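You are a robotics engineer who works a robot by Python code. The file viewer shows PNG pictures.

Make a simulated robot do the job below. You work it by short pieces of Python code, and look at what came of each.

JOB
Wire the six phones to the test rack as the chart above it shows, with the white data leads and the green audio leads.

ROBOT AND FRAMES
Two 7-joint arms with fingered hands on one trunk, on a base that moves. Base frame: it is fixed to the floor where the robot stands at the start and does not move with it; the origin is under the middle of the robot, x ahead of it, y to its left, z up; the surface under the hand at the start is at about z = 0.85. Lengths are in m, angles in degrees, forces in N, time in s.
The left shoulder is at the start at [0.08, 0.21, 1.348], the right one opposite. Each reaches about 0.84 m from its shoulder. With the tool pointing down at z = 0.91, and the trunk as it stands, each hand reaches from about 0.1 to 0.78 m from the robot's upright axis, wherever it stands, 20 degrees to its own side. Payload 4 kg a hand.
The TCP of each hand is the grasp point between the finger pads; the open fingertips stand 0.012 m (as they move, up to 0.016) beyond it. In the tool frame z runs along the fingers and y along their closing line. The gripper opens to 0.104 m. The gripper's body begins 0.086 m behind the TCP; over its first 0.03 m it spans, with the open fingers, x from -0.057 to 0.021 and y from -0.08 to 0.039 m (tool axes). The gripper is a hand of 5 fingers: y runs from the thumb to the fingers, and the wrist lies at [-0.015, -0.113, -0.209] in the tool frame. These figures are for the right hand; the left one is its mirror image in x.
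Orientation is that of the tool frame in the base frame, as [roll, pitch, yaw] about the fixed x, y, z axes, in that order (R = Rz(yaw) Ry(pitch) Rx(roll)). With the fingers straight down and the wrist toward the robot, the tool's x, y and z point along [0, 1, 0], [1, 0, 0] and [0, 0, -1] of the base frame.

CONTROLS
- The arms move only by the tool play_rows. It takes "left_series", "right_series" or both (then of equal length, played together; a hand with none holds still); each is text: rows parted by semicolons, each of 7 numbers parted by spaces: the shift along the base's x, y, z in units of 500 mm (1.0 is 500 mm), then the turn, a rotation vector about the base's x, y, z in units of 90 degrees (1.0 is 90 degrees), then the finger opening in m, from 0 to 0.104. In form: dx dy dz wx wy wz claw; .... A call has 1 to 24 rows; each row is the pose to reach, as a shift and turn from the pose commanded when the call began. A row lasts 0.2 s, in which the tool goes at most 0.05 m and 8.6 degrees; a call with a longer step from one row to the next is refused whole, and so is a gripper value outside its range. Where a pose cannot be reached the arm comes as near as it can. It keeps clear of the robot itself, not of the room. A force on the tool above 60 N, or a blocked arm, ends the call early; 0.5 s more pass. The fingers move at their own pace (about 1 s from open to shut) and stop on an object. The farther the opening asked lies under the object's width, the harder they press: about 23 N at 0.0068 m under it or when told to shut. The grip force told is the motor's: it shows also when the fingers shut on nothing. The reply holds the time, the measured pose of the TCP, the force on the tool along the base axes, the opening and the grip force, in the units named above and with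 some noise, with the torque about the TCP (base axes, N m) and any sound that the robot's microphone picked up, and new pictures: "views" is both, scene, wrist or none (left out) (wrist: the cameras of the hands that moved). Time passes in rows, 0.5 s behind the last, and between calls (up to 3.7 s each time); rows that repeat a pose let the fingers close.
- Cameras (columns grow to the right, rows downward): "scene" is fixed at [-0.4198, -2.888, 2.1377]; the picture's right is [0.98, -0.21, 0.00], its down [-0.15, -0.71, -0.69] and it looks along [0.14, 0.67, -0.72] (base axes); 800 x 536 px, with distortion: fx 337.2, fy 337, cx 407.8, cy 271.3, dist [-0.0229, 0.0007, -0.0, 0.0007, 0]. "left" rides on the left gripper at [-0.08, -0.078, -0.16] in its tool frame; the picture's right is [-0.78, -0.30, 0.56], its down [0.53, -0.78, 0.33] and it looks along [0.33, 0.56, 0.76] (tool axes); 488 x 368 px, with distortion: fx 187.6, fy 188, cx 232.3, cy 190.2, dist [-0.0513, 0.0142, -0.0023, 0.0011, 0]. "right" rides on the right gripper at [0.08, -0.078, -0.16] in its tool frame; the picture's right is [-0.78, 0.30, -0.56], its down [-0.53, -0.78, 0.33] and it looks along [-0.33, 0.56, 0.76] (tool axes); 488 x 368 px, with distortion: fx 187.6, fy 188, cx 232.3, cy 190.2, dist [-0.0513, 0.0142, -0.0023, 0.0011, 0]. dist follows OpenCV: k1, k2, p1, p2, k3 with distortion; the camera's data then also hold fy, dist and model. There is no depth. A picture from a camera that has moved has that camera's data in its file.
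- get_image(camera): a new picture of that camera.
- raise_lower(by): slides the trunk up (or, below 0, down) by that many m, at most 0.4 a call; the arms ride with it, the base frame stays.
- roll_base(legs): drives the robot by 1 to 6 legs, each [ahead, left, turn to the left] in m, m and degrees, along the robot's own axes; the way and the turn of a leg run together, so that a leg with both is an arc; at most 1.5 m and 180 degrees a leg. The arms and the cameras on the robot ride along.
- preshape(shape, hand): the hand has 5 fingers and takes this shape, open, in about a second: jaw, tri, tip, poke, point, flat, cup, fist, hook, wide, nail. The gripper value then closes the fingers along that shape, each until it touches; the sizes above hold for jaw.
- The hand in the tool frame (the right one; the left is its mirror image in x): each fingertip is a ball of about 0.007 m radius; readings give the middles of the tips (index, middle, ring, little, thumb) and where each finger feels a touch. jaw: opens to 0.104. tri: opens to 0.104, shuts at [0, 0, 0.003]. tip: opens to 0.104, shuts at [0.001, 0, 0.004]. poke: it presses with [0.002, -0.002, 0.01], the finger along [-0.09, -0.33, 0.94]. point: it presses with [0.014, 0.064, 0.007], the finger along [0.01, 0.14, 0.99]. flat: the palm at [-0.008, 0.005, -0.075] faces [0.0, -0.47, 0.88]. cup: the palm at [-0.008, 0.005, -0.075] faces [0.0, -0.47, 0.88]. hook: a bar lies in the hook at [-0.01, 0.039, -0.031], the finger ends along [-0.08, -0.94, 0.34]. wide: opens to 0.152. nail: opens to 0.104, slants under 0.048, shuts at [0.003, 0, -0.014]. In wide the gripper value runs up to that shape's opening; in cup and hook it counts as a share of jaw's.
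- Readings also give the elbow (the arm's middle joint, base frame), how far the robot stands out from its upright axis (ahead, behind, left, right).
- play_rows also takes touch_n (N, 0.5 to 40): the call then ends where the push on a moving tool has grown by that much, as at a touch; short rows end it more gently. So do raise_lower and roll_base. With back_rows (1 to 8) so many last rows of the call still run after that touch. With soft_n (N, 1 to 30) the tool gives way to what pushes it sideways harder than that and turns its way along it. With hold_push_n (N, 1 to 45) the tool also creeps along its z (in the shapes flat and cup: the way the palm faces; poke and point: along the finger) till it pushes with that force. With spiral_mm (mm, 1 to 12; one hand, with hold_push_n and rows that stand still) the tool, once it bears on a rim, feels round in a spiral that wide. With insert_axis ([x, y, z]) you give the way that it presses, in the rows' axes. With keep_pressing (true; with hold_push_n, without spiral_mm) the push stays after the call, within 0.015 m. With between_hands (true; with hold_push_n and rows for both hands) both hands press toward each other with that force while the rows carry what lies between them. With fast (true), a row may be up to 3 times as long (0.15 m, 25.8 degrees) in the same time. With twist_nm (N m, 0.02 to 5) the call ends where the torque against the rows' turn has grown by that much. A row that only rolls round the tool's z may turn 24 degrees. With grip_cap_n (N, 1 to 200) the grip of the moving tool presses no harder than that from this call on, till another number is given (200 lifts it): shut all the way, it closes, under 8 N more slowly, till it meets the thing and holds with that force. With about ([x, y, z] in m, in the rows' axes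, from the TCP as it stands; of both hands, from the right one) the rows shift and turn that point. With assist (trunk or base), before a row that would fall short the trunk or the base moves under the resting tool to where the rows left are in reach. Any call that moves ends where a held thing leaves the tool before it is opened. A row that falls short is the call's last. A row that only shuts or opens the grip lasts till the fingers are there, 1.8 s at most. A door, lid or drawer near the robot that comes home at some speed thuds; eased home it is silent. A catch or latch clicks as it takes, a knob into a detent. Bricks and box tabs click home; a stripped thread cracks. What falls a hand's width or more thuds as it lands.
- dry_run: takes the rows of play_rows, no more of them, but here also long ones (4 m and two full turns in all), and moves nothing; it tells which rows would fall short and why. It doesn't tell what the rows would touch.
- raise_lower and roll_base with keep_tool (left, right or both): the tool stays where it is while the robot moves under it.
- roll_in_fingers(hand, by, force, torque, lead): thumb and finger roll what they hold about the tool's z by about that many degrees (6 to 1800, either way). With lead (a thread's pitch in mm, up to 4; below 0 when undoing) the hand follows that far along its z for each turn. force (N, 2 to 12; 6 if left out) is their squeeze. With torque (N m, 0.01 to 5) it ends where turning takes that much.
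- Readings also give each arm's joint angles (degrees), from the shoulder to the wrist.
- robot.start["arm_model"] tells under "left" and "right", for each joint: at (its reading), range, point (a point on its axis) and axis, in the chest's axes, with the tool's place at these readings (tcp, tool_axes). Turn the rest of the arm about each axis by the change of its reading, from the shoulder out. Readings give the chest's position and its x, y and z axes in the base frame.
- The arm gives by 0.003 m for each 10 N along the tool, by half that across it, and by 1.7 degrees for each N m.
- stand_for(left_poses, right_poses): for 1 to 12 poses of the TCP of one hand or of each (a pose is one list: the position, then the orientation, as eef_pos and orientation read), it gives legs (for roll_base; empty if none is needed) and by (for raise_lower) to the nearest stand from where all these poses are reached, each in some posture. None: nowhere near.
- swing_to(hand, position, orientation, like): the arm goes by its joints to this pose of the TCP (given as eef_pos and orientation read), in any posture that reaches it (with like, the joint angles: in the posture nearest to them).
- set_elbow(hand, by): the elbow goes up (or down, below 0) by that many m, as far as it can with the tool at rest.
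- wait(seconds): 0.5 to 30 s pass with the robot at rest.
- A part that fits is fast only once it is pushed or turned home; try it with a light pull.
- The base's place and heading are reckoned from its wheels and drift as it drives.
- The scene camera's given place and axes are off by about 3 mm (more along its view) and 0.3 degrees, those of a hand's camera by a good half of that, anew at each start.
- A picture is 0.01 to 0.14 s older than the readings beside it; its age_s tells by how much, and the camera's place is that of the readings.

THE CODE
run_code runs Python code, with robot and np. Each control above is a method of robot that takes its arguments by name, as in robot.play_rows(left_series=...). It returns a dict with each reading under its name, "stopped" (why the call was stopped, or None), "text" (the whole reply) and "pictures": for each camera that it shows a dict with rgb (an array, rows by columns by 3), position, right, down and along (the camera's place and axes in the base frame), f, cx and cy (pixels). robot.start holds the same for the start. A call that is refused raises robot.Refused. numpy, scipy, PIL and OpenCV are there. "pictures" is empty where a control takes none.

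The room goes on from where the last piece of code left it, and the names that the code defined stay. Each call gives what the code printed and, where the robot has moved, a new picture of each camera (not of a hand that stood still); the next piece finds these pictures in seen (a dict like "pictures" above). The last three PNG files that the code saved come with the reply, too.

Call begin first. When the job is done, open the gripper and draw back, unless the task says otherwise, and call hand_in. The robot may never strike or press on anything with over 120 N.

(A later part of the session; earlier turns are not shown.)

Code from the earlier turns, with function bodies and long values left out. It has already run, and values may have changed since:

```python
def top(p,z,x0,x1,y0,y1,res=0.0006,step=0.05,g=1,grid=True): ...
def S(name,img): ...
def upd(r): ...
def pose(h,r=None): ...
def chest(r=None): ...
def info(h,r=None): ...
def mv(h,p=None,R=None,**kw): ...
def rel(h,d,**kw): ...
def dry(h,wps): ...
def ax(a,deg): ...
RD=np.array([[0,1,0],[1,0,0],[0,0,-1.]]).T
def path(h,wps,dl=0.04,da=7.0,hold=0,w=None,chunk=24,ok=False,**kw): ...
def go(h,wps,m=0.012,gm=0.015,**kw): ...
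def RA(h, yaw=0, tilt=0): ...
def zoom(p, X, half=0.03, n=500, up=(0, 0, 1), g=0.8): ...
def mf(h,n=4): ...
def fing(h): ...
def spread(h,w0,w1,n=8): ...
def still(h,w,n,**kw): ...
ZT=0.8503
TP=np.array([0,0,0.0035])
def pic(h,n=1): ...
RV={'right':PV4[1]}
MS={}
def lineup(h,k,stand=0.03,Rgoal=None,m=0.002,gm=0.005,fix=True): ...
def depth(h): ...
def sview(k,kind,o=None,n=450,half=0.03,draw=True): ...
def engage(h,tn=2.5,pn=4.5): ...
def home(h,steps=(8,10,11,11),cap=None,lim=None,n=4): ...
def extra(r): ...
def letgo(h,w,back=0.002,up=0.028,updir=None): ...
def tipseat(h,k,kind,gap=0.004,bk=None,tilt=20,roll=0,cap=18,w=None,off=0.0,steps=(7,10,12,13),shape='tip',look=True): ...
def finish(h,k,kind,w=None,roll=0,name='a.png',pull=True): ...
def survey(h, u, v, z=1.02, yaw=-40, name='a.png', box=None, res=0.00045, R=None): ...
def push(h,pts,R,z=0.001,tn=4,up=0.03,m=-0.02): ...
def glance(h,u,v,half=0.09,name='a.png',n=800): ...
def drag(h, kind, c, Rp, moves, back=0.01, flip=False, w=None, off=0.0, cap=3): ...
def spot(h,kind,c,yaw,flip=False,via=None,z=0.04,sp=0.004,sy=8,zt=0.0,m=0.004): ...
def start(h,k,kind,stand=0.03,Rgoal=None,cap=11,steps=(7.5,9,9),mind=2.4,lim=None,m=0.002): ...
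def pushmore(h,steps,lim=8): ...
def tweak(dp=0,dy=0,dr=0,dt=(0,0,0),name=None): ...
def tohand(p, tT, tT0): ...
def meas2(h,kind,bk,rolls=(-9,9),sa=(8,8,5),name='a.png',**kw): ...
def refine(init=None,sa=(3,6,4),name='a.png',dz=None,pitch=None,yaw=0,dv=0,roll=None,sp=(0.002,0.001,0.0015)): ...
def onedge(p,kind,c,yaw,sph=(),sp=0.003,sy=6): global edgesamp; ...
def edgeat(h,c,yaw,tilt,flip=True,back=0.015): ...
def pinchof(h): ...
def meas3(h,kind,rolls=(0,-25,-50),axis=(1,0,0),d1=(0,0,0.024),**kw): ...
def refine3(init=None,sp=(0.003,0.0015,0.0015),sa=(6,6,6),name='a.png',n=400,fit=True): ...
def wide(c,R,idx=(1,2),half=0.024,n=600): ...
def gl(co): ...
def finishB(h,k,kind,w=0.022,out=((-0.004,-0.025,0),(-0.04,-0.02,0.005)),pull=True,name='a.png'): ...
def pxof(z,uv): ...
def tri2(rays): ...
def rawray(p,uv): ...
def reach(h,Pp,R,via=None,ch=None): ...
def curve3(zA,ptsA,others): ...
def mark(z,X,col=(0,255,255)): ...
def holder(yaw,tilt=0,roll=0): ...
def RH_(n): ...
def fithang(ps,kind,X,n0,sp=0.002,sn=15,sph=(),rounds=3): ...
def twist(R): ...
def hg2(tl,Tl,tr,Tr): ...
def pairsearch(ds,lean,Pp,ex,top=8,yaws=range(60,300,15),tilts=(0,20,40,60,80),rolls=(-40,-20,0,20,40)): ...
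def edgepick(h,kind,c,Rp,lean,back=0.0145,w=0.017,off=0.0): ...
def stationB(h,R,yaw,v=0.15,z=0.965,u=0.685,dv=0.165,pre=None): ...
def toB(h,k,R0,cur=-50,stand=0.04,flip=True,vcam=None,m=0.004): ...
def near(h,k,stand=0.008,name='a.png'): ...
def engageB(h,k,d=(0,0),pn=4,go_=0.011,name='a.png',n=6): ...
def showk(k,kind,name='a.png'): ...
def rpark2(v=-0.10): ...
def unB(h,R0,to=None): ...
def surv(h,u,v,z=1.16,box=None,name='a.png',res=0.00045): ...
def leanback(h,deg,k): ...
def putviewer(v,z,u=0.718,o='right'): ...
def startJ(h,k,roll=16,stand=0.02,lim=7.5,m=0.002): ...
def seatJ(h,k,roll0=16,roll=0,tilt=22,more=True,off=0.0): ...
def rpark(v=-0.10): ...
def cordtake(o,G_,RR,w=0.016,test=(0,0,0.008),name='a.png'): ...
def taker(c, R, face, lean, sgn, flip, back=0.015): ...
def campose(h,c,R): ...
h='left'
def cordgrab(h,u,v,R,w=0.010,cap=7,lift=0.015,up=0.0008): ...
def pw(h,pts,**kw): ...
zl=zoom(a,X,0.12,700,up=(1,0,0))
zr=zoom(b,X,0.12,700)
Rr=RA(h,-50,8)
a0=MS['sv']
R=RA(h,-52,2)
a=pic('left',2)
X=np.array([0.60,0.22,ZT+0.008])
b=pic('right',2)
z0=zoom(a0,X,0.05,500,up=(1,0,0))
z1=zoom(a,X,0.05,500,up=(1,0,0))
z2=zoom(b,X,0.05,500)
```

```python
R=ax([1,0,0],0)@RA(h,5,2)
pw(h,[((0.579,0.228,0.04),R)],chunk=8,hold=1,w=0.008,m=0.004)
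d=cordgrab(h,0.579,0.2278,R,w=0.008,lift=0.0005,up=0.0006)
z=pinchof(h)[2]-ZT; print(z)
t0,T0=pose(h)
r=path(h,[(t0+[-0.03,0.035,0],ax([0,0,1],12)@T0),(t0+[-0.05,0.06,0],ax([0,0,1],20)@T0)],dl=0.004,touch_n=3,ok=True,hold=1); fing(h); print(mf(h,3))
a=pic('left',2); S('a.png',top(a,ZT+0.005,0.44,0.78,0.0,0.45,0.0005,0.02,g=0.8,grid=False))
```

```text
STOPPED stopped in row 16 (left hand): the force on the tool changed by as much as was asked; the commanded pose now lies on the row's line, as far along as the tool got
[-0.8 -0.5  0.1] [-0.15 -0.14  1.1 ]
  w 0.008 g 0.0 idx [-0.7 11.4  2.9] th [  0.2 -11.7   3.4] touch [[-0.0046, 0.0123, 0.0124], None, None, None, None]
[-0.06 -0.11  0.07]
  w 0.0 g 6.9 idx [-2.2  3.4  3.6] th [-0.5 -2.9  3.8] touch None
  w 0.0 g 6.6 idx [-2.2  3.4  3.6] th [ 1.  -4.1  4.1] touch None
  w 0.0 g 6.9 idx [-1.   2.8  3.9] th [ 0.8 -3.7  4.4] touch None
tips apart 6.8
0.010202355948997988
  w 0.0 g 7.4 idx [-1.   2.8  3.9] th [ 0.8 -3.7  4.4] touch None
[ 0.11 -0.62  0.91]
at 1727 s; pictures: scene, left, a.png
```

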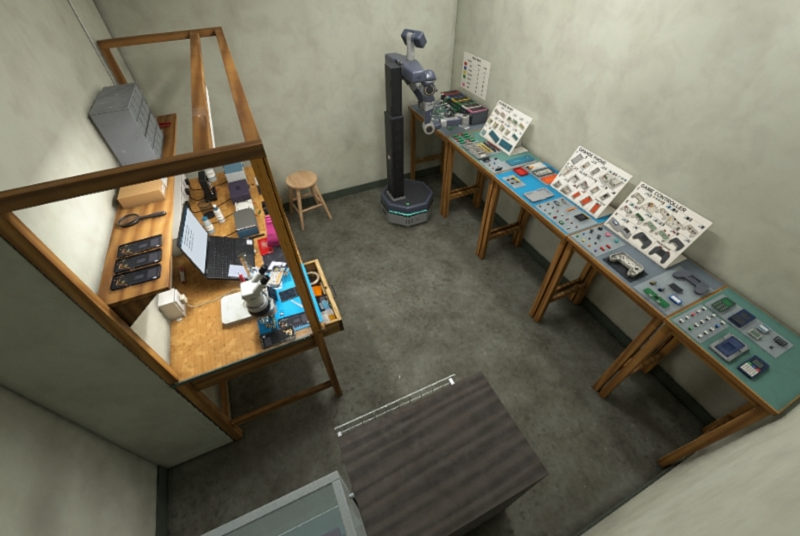

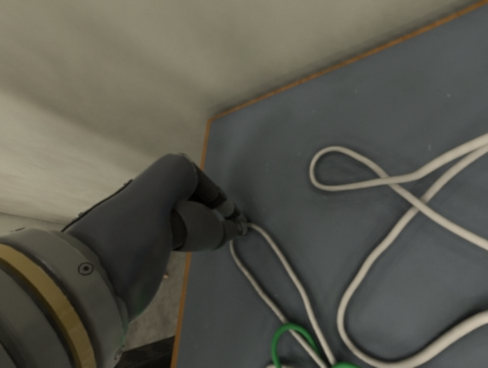

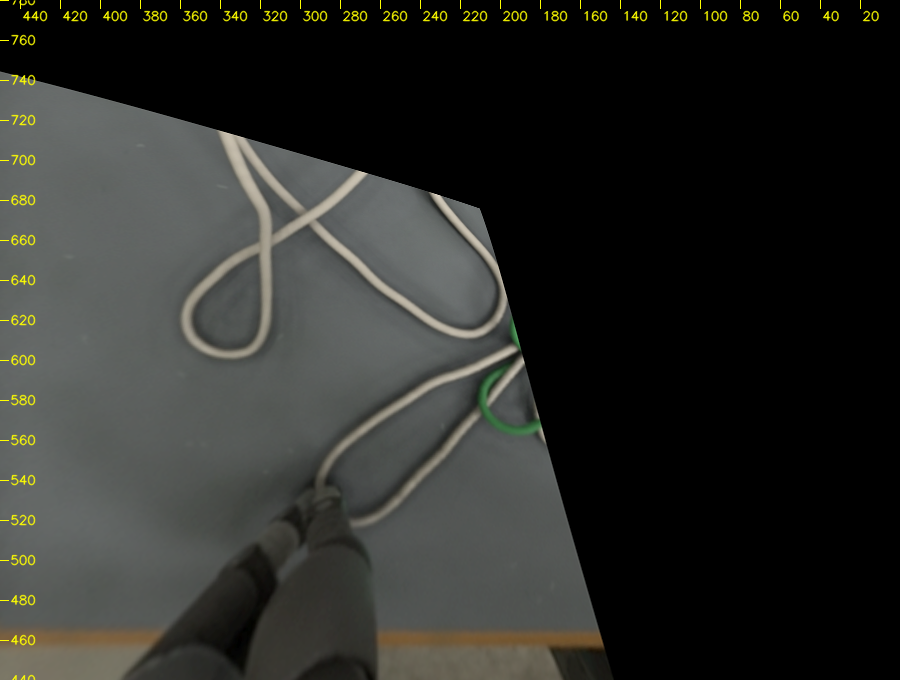

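```python
t0,T0=pose(h); print(t0,dry(h,[(np.array([0.505,0.405,t0[2]]),ax([0,0,1],-15)@T0)]))
r=path(h,[(np.array([0.51,0.35,t0[2]]),ax([0,0,1],-8)@T0)],dl=0.003,touch_n=3,ok=True,hold=1); fing(h); print(mf(h,3))
b1=pic('right',2)
r=path(h,[(np.array([0.505,0.405,t0[2]]),ax([0,0,1],-15)@T0)],dl=0.003,touch_n=3,ok=True,hold=1); fing(h); print(mf(h,3))
b2=pic('right',2); X=np.array([0.59,0.19,ZT+0.01])
S('b.png',np.hstack([zoom(b,X,0.11,600)['rgb'] for b in (b1,b2)]))
still(h,0.008,2); rel(h,[0,0,0.05],dl=0.01)
a=surv('left',0.60,0.17,box=(0.44,0.78,-0.08,0.46)); info('left')
```

```text
[0.5293 0.2888 0.8626] every row is in reach
left fingertips at the last pose, as now bent (base frame): [[0.407, 0.507, 0.86], [0.396, 0.497, 0.922], [0.382, 0.489, 0.929], [0.372, 0.483, 0.932], [0.406, 0.501, 0.86]]
  w 0.0 g 7.5 idx [-1.   2.8  3.9] th [ 0.8 -3.7  4.4] touch None
[ 0.39 -0.64  1.02]
STOPPED stopped in row 14 (left hand): the force on the tool changed by as much as was asked; the commanded pose now lies on the row's line, as far along as the tool got
  w 0.0 g 7.4 idx [-1.   2.8  3.9] th [ 2.2 -2.9  3. ] touch None
[0.4  0.47 1.62]
left p [0.5977 0.2609 0.9913] x [-0.16  0.99  0.06] z [-0.37 -0.01 -0.93] F [-0.1  0.3  0. ] T [0.   0.02 0.  ] w 0.0099 g 0.1 
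   q [-17.8, 50.8, 62.5, 101.8, -40.4, -106.7, -50.4] elb [0.466 0.021 1.076] stop None
at 1743 s; pictures: scene, left, b.png, a.png
```

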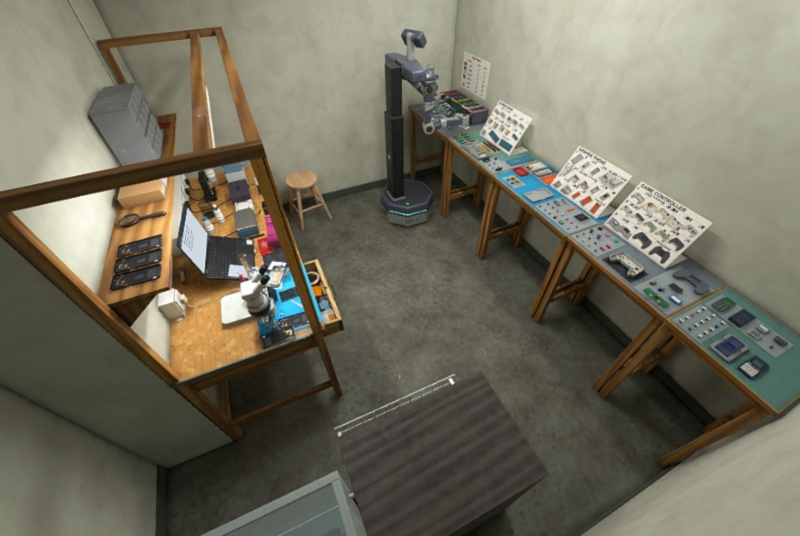

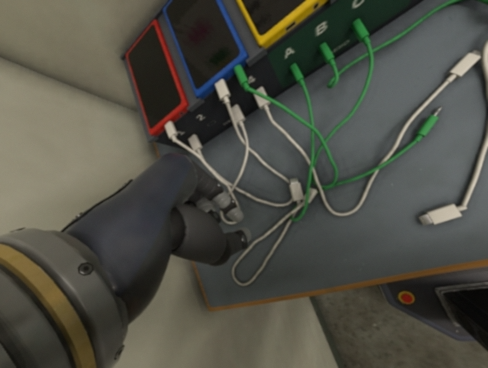

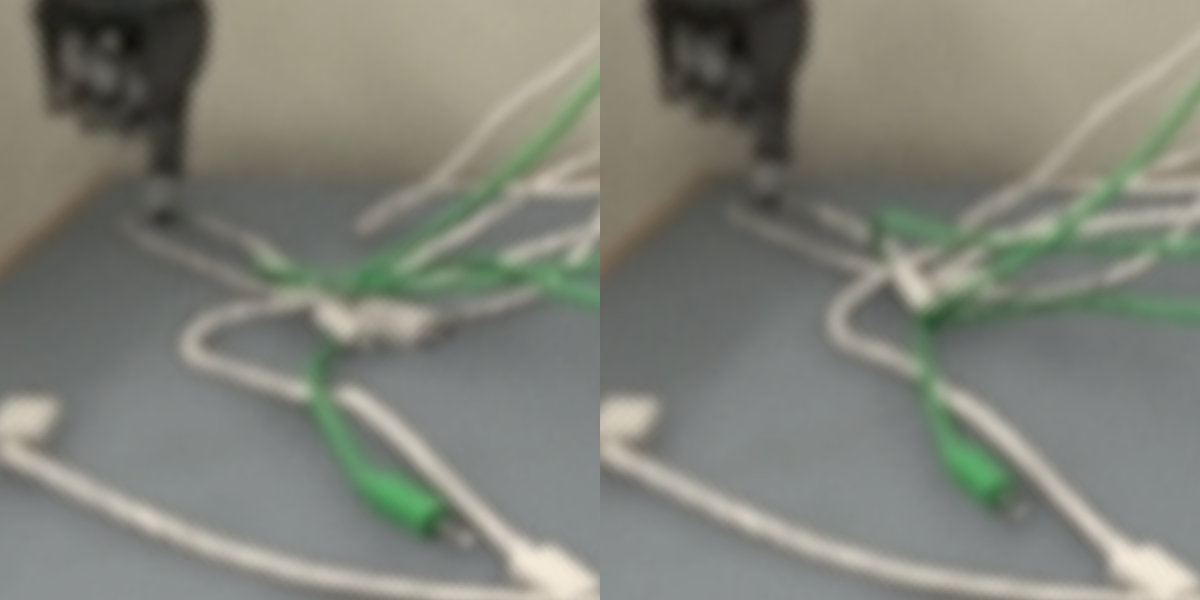

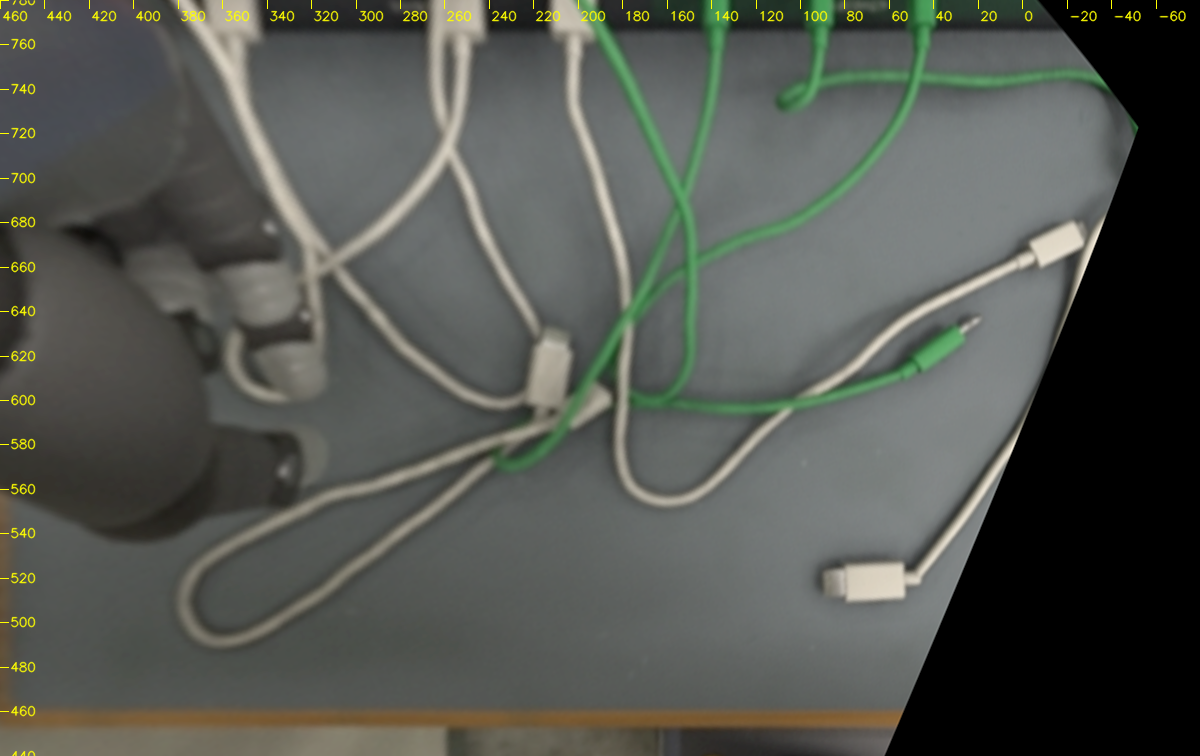

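```python
a0=MS['sv']
R=RA(h,-70,0)
pw(h,[((0.56,0.285,0.06),R)],chunk=8,hold=2,w=0.010,m=0.004)
a=pic('left',2); X=np.array([0.585,0.235,ZT+0.008])
go('right',[([0.55,-0.02,1.0],RV['right'])],chunk=8,hold=2,m=0.004); b=pic('right',3)
z1=zoom(a,X,0.07,750,up=(1,0,0)); z2=zoom(b,X,0.07,750)
S('a.png',np.hstack([z1['rgb'],z2['rgb']]))
```

```text
Traceback (most recent call last):
  File "code239", line 5, in <module>
    go('right',[([0.55,-0.02,1.0],RV['right'])],chunk=8,hold=2,m=0.004); b=pic('right',3)
    ~~^^^^^^^^^^^^^^^^^^^^^^^^^^^^^^^^^^^^^^^^^^^^^^^^^^^^^^^^^^^^^^^^^
  File "code10", line 34, in go
    if c[0]<m or g<gm: raise Abort(f'clearance {c} handgap {g}')
                       ^^^^^^^^^^^^^^^^^^^^^^^^^^^^^^^^^^^^^^^^^
Abort: clearance (np.float64(0.002), np.int64(12), 'sign') handgap 0.172
at 1744 s; pictures: scene, left
```

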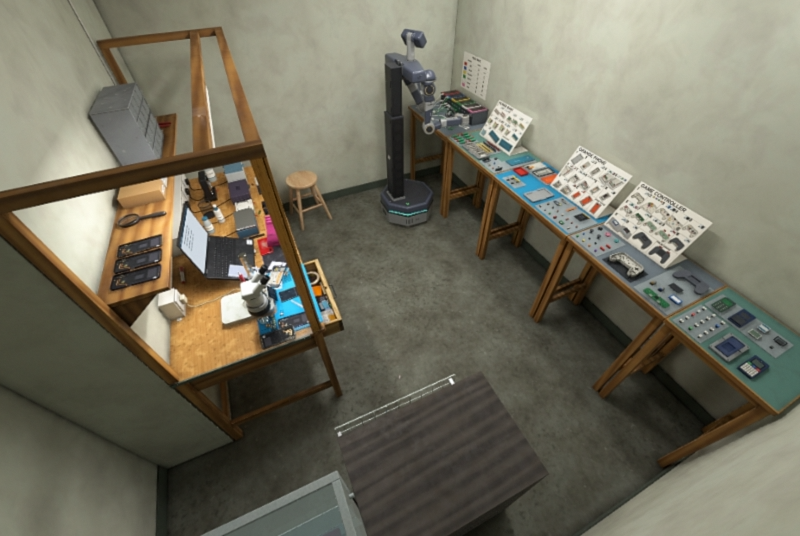

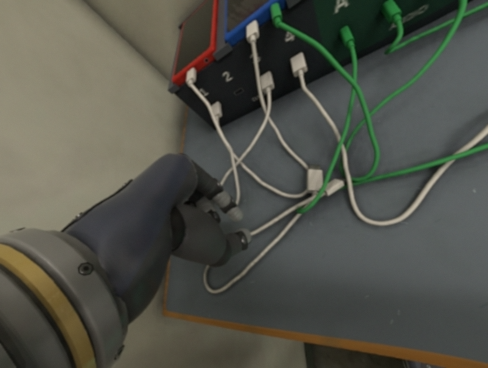

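```python
go('right',[([0.52,-0.12,1.03],RV['right']),([0.50,0.06,0.99],RV['right'])],chunk=8,hold=2,m=0.0); b=pic('right',3); info('right')
z1=zoom(a,X,0.07,750,up=(1,0,0)); z2=zoom(b,X,0.07,750)
S('a.png',np.hstack([z1['rgb'],z2['rgb']]))
```

```text
right p [0.5006 0.0604 0.9892] x [0.99 0.13 0.05] z [-0.14  0.83  0.54] F [-0.2  0.5  0.3] T [ 0.01 -0.01 -0.02] w 0.0114 g 0.0 
   q [-8.1, 3.2, -20.4, 83.6, 87.7, -69.3, 85.1] elb [ 0.249 -0.318  0.972] stop None
at 1746 s; pictures: scene, right, a.png
```

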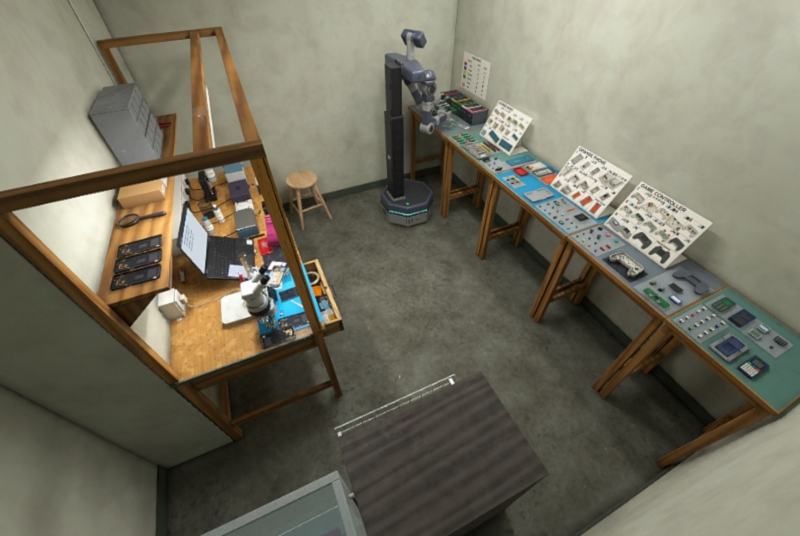

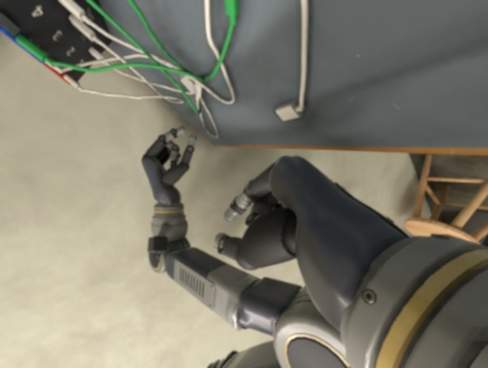

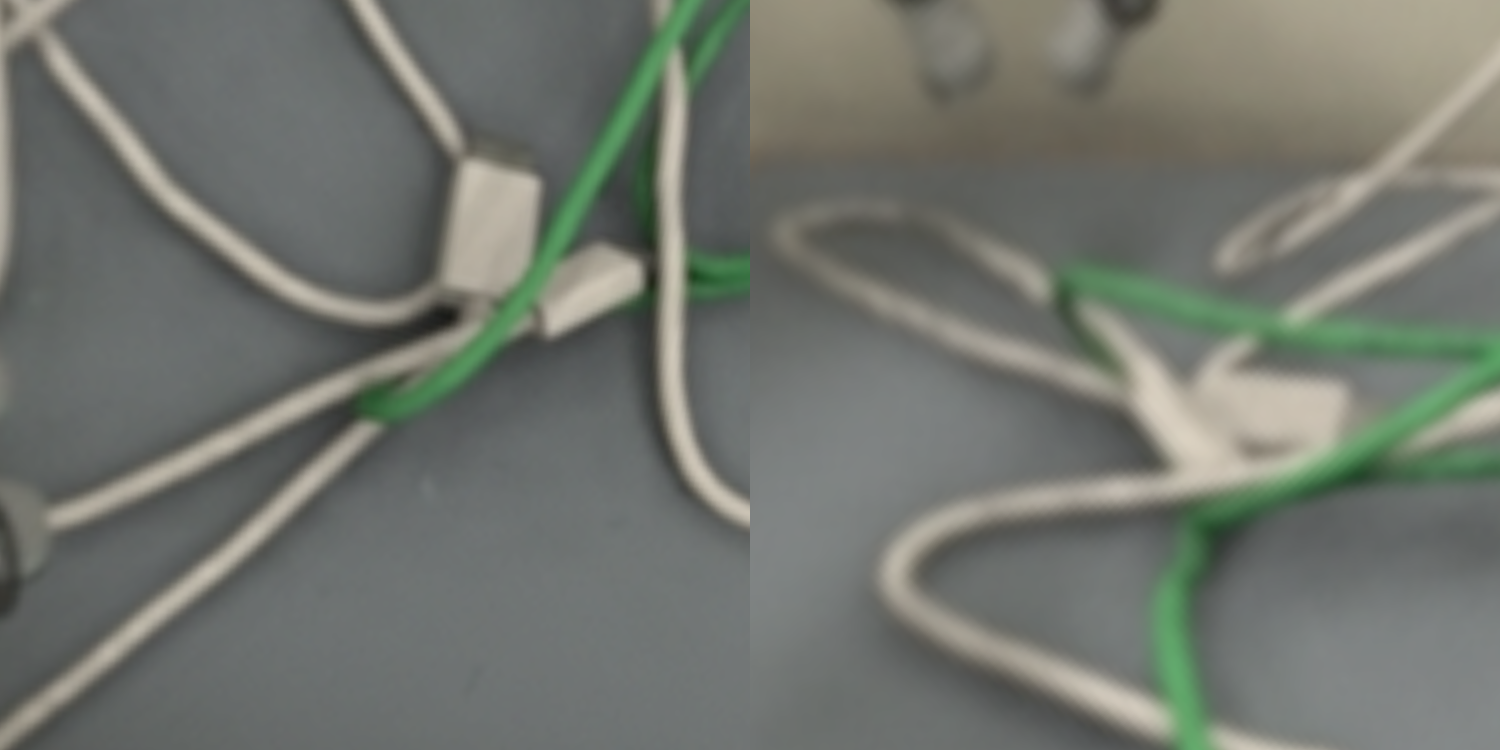

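```python
C5=curve3(z1,[(420,350),(350,380),(280,418),(200,455),(120,495),(60,520)],[(z2,[(440,440),(400,380),(350,315),(290,285),(230,243),(180,215),(120,210)])]); print((C5*[1000,1000,1000,1]-[0,0,ZT*1000,0]).round(1))
CA=curve3(z1,[(370,428),(300,490),(220,565),(120,650),(20,730)],[(z2,[(380,395),(300,365),(200,330),(120,292),(50,252)])]); print((CA*[1000,1000,1000,1]-[0,0,ZT*1000,0]).round(1))
```

```text
[[587.  225.1  14.6   0.1]
 [581.4 237.4  17.4   0.2]
 [575.3 250.5  17.    0.3]
 [570.  266.7  14.1   0.3]
 [563.8 283.2  11.8   0.4]
 [559.9 296.   10.1   0.2]]
[[574.9 236.    7.8   0.4]
 [564.1 249.5   6.9   0.7]
 [550.9 265.1   5.8   0.1]
 [535.9 284.3   5.2   0.6]
 [521.7 303.6   4.8   0.1]]
at 1746 s; pictures: none, as the robot has not moved
```

```python
R=RA(h,-70,0); G_=np.array([0.574,0.256,ZT+0.013])
pw(h,[((0.574,0.256,0.04),R)],hold=2,w=0.011,m=0.003)
mv(h,G_-R@TP,R,dl=0.004,hold=2); print(((pinchof(h)-G_)*1000).round(1))
still(h,0.0,3,grip_cap_n=7); still(h,0.0,2,grip_cap_n=7); fing(h)
t0,T0=pose(h)
r=path(h,[(t0+[-0.012,0.03,0.012],T0),(t0+[-0.035,0.075,0.05],T0),(t0+[-0.04,0.085,0.10],T0)],dl=0.004,touch_n=3,ok=True,hold=2); fing(h); print(mf(h,3)); info(h)
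a=pic('left',2); b=pic('right',2); X=np.array([0.57,0.28,ZT+0.03])
S('a.png',np.hstack([zoom(a,X,0.12,700,up=(1,0,0))['rgb'],zoom(b,X,0.12,700)['rgb']]))
```

```text
[-1.8 -1.   2.9]
  w 0.0 g 7.3 idx [-1.6  1.9  4. ] th [ 0.9 -4.5  2.9] touch None
  w 0.0 g 6.7 idx [-1.6  1.9  4. ] th [ 0.9 -4.5  2.9] touch None
[ 0.27 -0.3  -0.19]
left p [0.5331 0.3401 0.9686] x [-0.34  0.94  0.  ] z [ 0.  0. -1.] F [-0.2  0.   0.1] T [ 0.04 -0.01  0.01] w 0.0 g 7.8 
   q [-10.6, 33.7, 78.5, 117.3, -4.1, -99.4, -54.5] elb [0.412 0.059 1.022] stop None
at 1762 s; pictures: scene, left, a.png
```

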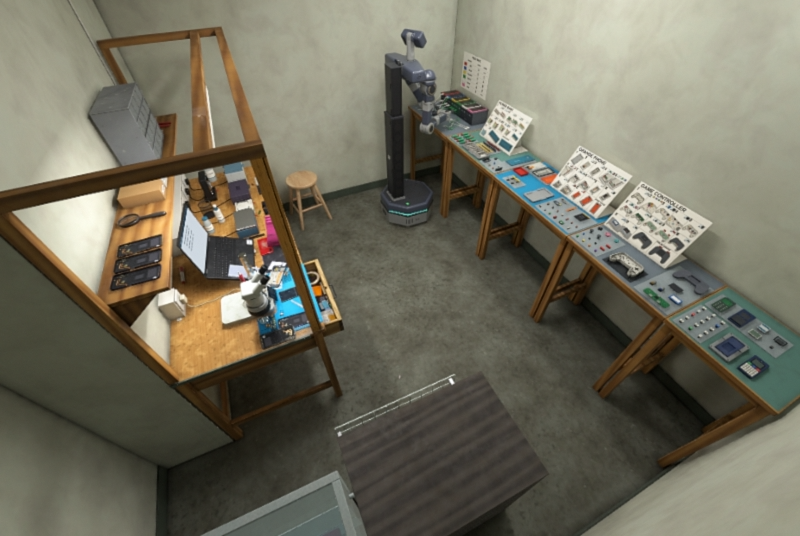

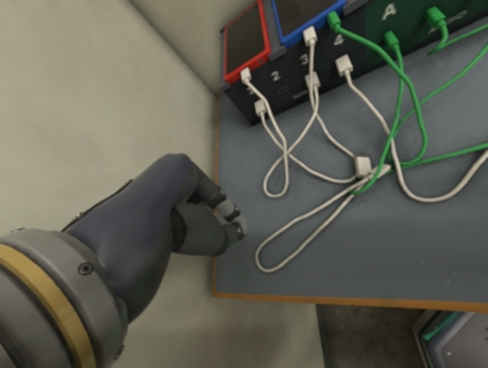

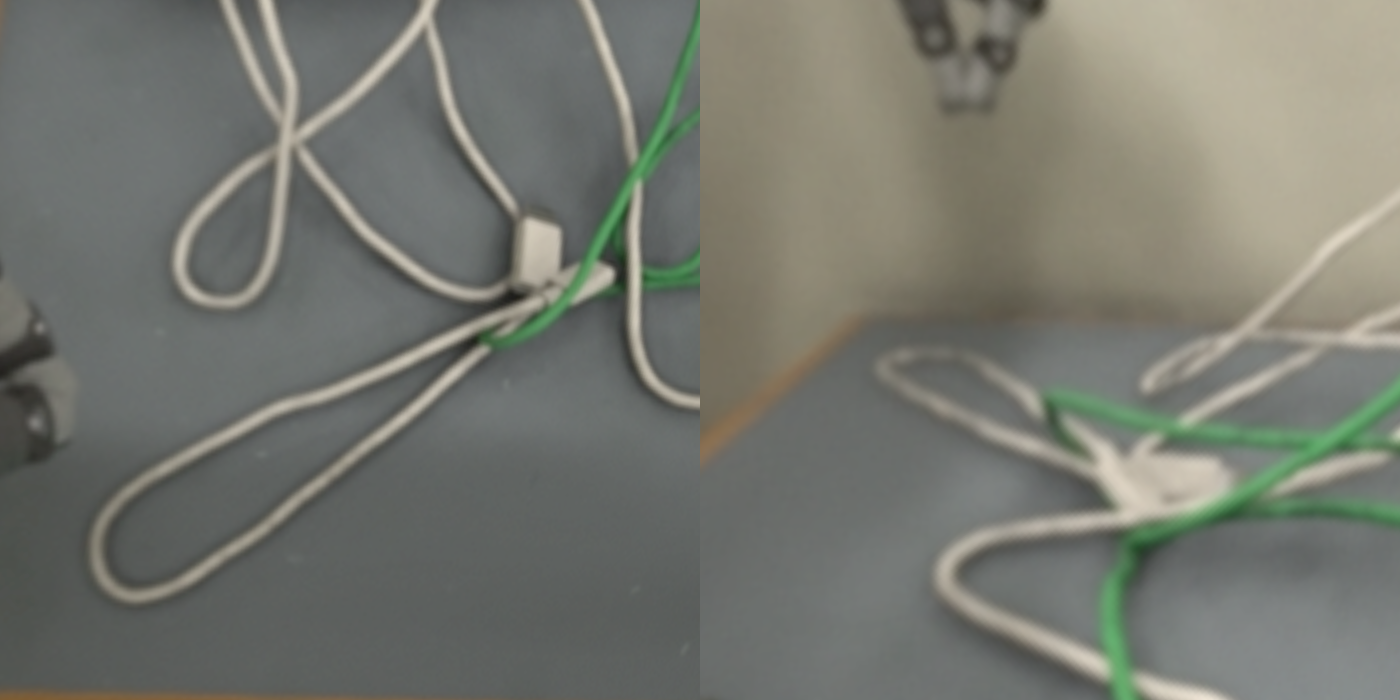

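```python
R=RA(h,-68,0)
still(h,0.011,2); pw(h,[((0.574,0.256,0.04),R)],hold=2,w=0.011,m=0.003,dl=0.02)
d=cordgrab(h,0.575,0.255,R,w=0.011,lift=0.012)
a=pic('left',2); b=pic('right',2); X=pinchof(h)
S('a.png',np.hstack([zoom(a,X,0.07,600,up=(1,0,0))['rgb'],zoom(b,X,0.07,600)['rgb']]))
```

```text
STOPPED stopped in row 15 (left hand): the force on the tool changed by as much as was asked; the commanded pose now lies on the row's line, as far along as the tool got
[ 0.7 -1.3  2.1] [-0.21 -0.38  0.28]
  w 0.0083 g 0.1 idx [-1.1 12.2  4.1] th [ -0.1 -12.9   2.8] touch None
[ 0.36 -0.02  0.33]
  w 0.0 g 6.7 idx [-0.8  6.4  5.5] th [ 0.  -8.5  4.5] touch None
  w 0.0 g 6.7 idx [-0.8  6.4  5.5] th [ 0.  -8.5  4.5] touch None
  w 0.0 g 7.1 idx [-0.8  6.4  5.5] th [ 0.  -8.5  4.5] touch None
tips apart 15.0
at 1776 s; pictures: scene, left, a.png
```

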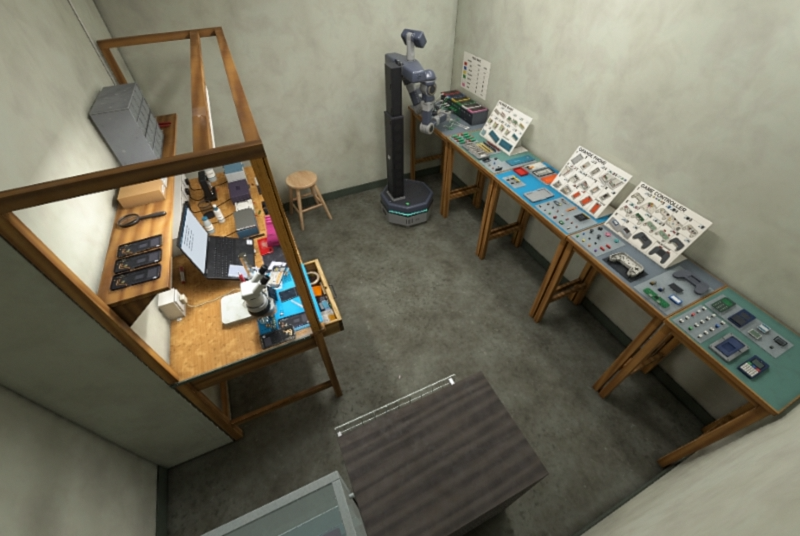

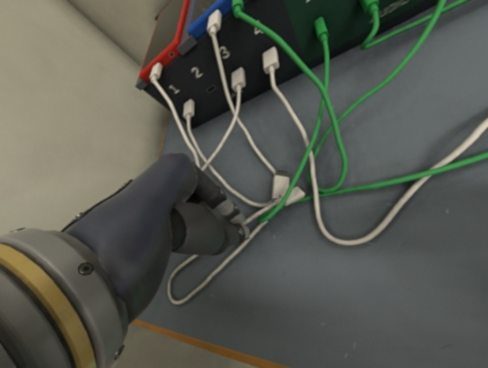

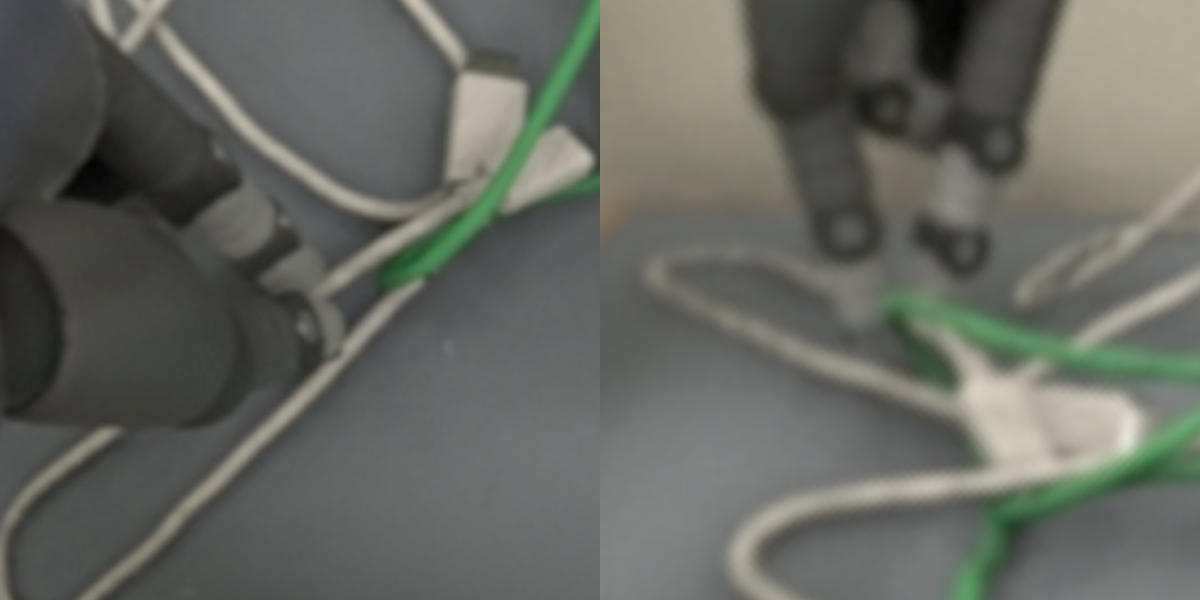

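```python
t0,T0=pose(h)
r=path(h,[(t0+[-0.006,0.04,0.005],T0),(t0+[-0.025,0.075,0.04],T0),(t0+[-0.03,0.085,0.09],T0)],dl=0.004,touch_n=3,ok=True,hold=2); fing(h); print(mf(h,3)); info(h)
a=pic('left',2); b=pic('right',2); X=np.array([0.57,0.28,ZT+0.03])
S('a.png',np.hstack([zoom(a,X,0.12,700,up=(1,0,0))['rgb'],zoom(b,X,0.12,700)['rgb']]))
```

```text
w 0.0 g 6.5 idx [-0.8  6.4  5.5] th [ 0.  -8.5  4.5] touch None
[-0.19 -0.13 -0.03]
left p [0.5444 0.3382 0.9671] x [-0.38  0.93  0.  ] z [-0.  0. -1.] F [ 0.5  0.1 -0.2] T [ 0.02 -0.   -0.02] w 0.0 g 7.1 
   q [-11.8, 32.9, 76.0, 116.2, -5.8, -96.8, -49.1] elb [0.407 0.056 1.017] stop None
at 1785 s; pictures: scene, left, a.png
```

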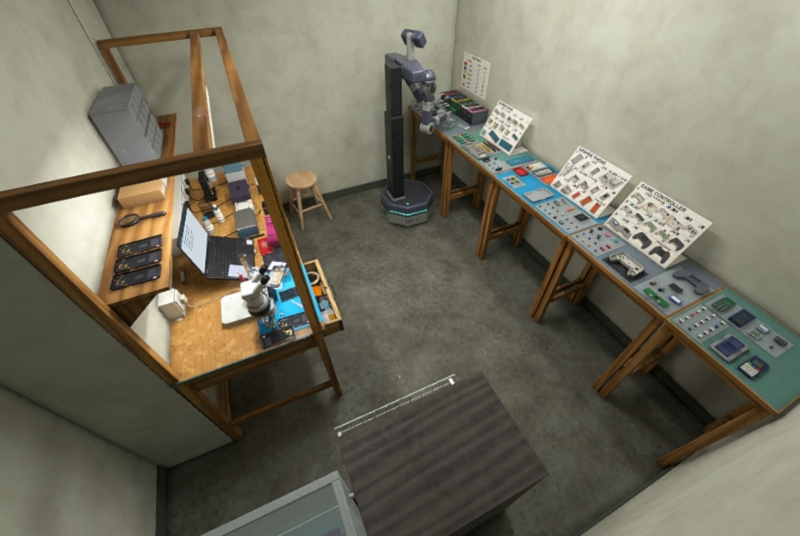

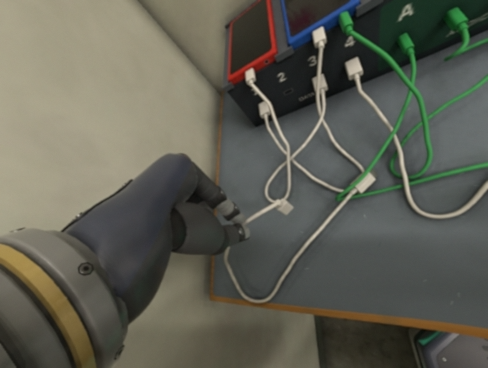

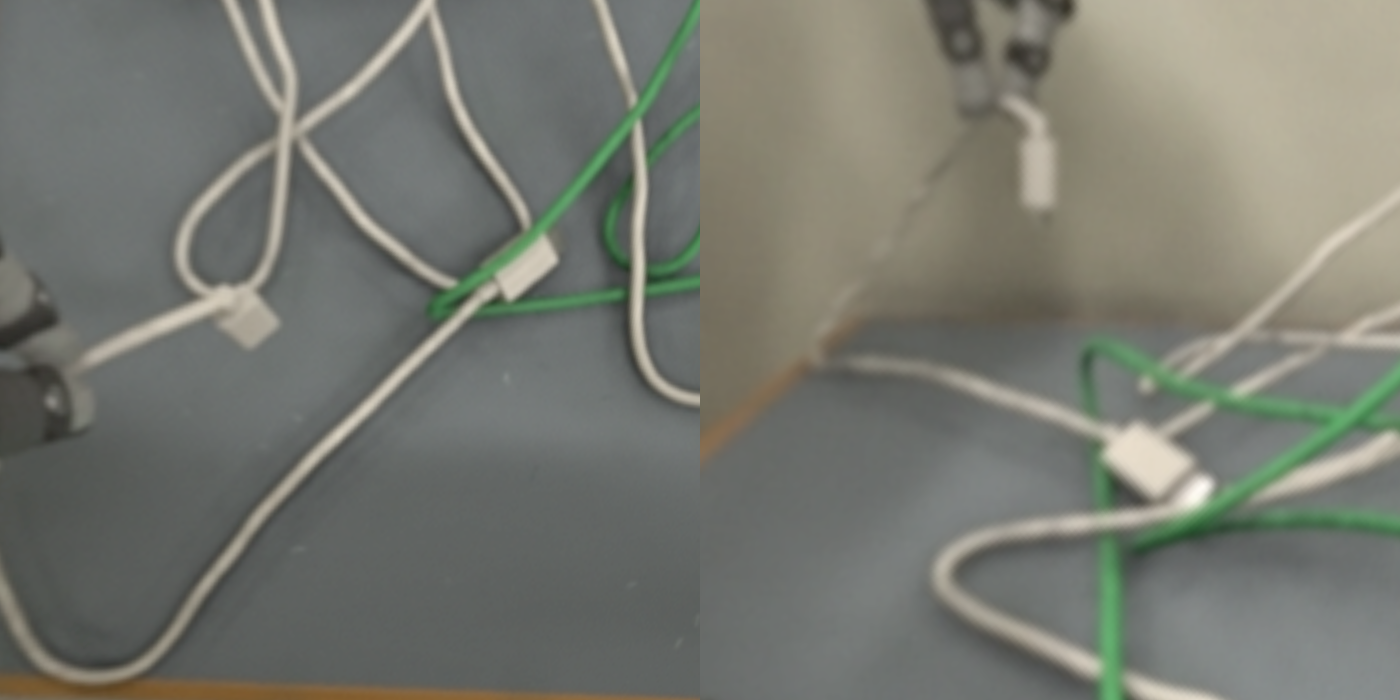

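```python
def RT(h,yaw,lean):   # natural pose (wrist toward the robot) with the fingers leaning forward by lean
    return ax([0,0,1],yaw+90)@ax([0,1,0],-lean)@RD if h=='left' else ax([0,0,1],yaw-90)@ax([0,1,0],-lean)@RD
print(np.abs(RT('left',-68,0)-RA('left',-68,0)).max())
for z,ln in ((1.12,20),(1.18,30),(1.2,40),(1.22,50)):
    print(z,ln,reach('left',[0.53,0.37,z],RT('left',-68,ln)))
```

```text
4.440892098500626e-16
1.12 20 (array([   6.,   63.,   72.,  127.,  -12., -115.,  -70.]), 0, 0, array([0.52 , 0.114, 1.13 ]))
1.18 30 (array([  33.,   43.,   40.,  130.,   25., -115.,  -32.]), 0, 0, array([0.424, 0.2  , 1.041]))
1.2 40 (array([  18.,   52.,   62.,  133.,   22., -115.,  -48.]), 0, 0, array([0.48 , 0.161, 1.079]))
1.22 50 (array([  12.,   58.,   76.,  135.,   27., -113.,  -57.]), 2, 2, array([0.505, 0.14 , 1.107]))
at 1785 s; pictures: none, as the robot has not moved
```

```python
print(chest()[0] if isinstance(chest(),tuple) else chest())
r=upd(robot.raise_lower(by=0.20,touch_n=3)); print(r['stopped']); fing(h); info(h); info('right')
a=pic('left',2); b=pic('right',2); X=np.array([0.57,0.28,ZT+0.03])
S('a.png',np.hstack([zoom(a,X,0.14,700,up=(1,0,0))['rgb'],zoom(b,X,0.14,700)['rgb']]))
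```

```text
[ 0.1759 -0.0994  1.2721]
None
  w 0.0 g 6.8 idx [-0.8  6.4  5.5] th [ 0.  -8.5  4.5] touch None
left p [0.5462 0.3384 1.1597] x [-0.38  0.93  0.  ] z [-0.  0. -1.] F [ 0.7  0.1 -0.4] T [0.03 0.03 0.01] w 0.0 g 6.8 
   q [-11.8, 32.9, 76.0, 116.2, -5.9, -96.9, -49.1] elb [0.409 0.057 1.212] stop None
right p [0.5015 0.0613 1.1817] x [0.99 0.13 0.05] z [-0.14  0.83  0.54] F [-0.6  0.5  0.1] T [0.01 0.03 0.  ] w 0.0114 g 0.1 
   q [-8.1, 3.2, -20.5, 83.6, 87.6, -69.3, 85.3] elb [ 0.25  -0.321  1.162] stop None
at 1798 s; pictures: scene, right, left, a.png
```

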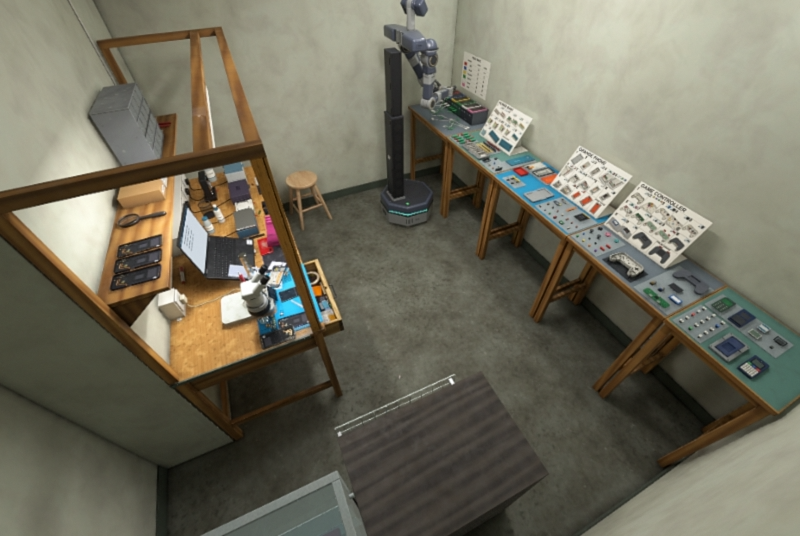

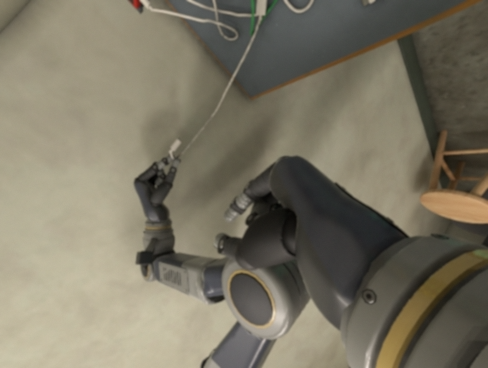

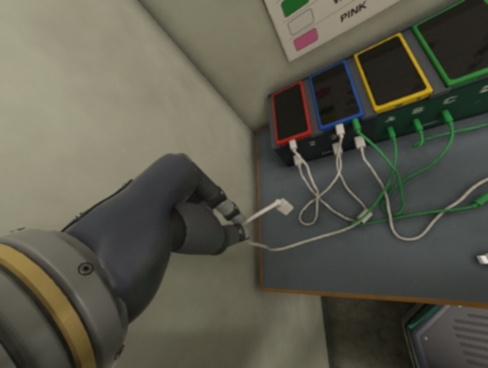

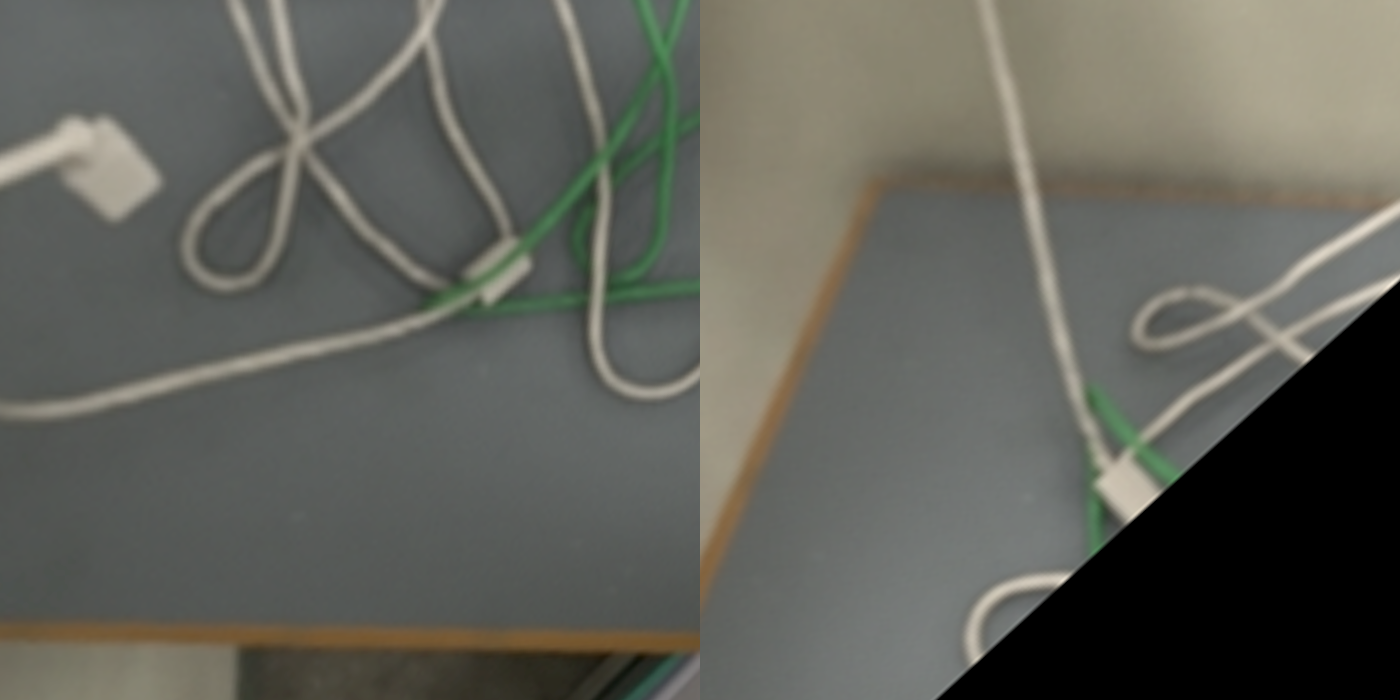

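```python
r=upd(robot.raise_lower(by=0.035,touch_n=3)); print(r['stopped'])
t0,T0=pose(h); print(dry(h,[(t0+[-0.035,0.02,0],T0)]))
r=path(h,[(t0+[-0.035,0.02,0],T0)],dl=0.005,touch_n=3,ok=True,hold=3); fing(h); info(h)
a=pic('left',2); X=np.array([0.56,0.29,ZT+0.02])
S('a.png',np.hstack([zoom(a,X,0.14,700,up=(1,0,0))['rgb']]))
```

```text
None
every row is in reach
left fingertips at the last pose, as now bent (base frame): [[0.426, 0.463, 1.155], [0.414, 0.467, 1.218], [0.403, 0.478, 1.226], [0.396, 0.488, 1.231], [0.414, 0.456, 1.156]]
  w 0.0 g 7.3 idx [-0.8  6.4  5.5] th [ 0.  -8.5  4.5] touch None
left p [0.5107 0.3589 1.1602] x [-0.38  0.93  0.  ] z [-0.  0. -1.] F [0.2 0.2 0.2] T [ 0.01 -0.01  0.  ] w 0.0 g 7.3 
   q [-4.2, 31.9, 76.5, 117.3, -1.9, -101.3, -54.8] elb [0.408 0.076 1.207] stop None
at 1801 s; pictures: scene, left, a.png
```

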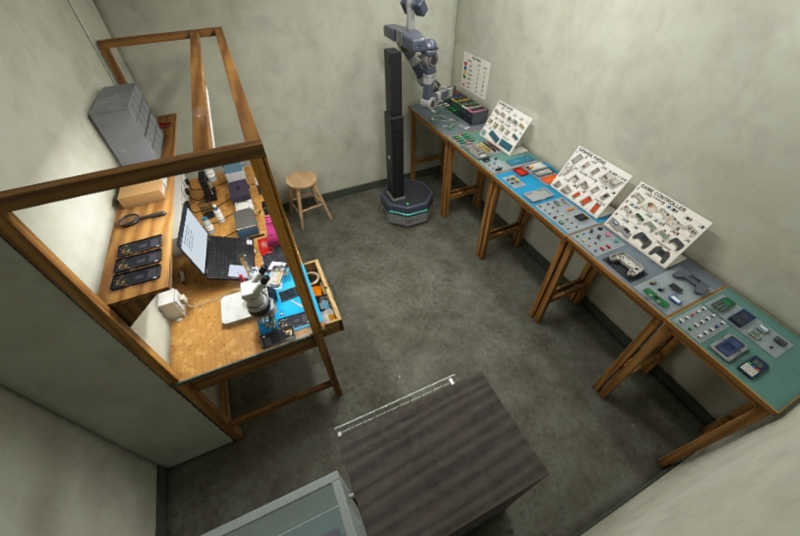

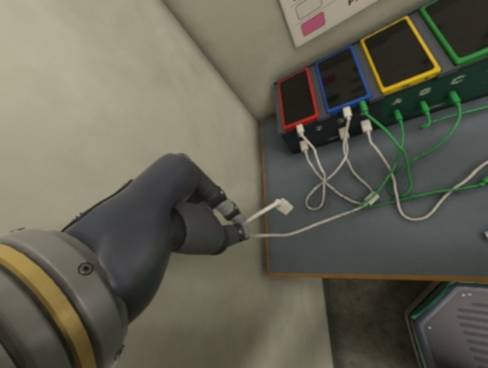

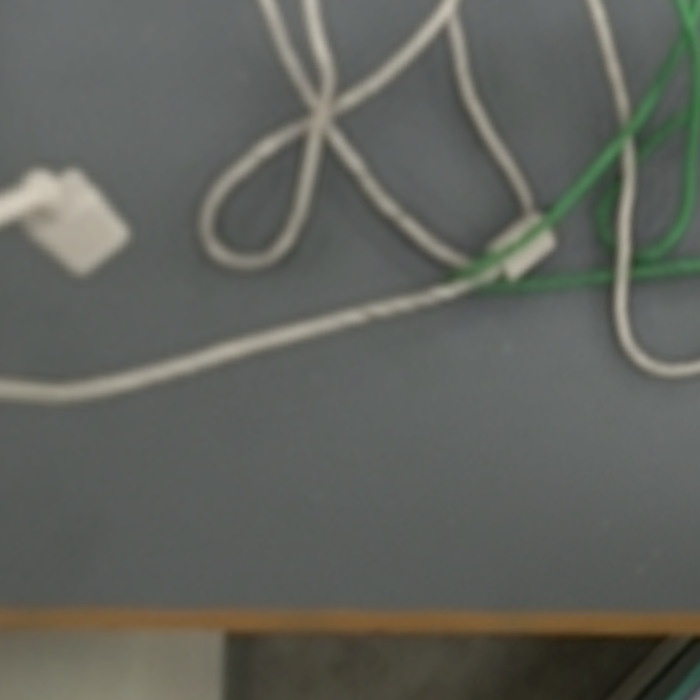

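```python
t0,T0=pose(h); R1=RT(h,-68,18); wp=[(t0+[0.0,0.0,0.065],R1)]; print(dry(h,wp)[:200], reach(h,wp[0][0],R1))
r=path(h,wp,dl=0.005,touch_n=3,ok=True,hold=3); fing(h); info(h)
a=pic('left',2); X=np.array([0.56,0.29,ZT+0.02])
S('a.png',np.hstack([zoom(a,X,0.14,700,up=(1,0,0))['rgb']]))
```

```text
every row is in reach
left fingertips at the last pose, as now bent (base frame): [[0.427, 0.464, 1.222], [0.399, 0.457, 1.28], [0.386, 0.467, 1.286], [0.378, 0.476, 1.291], [0.416, 0.457, 1.219]] (array([  -3.,   35.,   84.,  127.,   15., -104.,  -59.]), 11, 11, array([0.423, 0.078, 1.216]))
  w 0.0 g 7.2 idx [-0.8  6.4  5.5] th [ 0.  -8.5  4.5] touch None
left p [0.5106 0.359  1.2251] x [-0.38  0.93 -0.  ] z [ 0.29  0.11 -0.95] F [ 0.4  0.3 -0.3] T [0.   0.01 0.04] w 0.0 g 7.2 
   q [-3.8, 33.7, 85.0, 127.5, 15.6, -103.2, -58.7] elb [0.421 0.078 1.215] stop None
at 1804 s; pictures: scene, left, a.png
```

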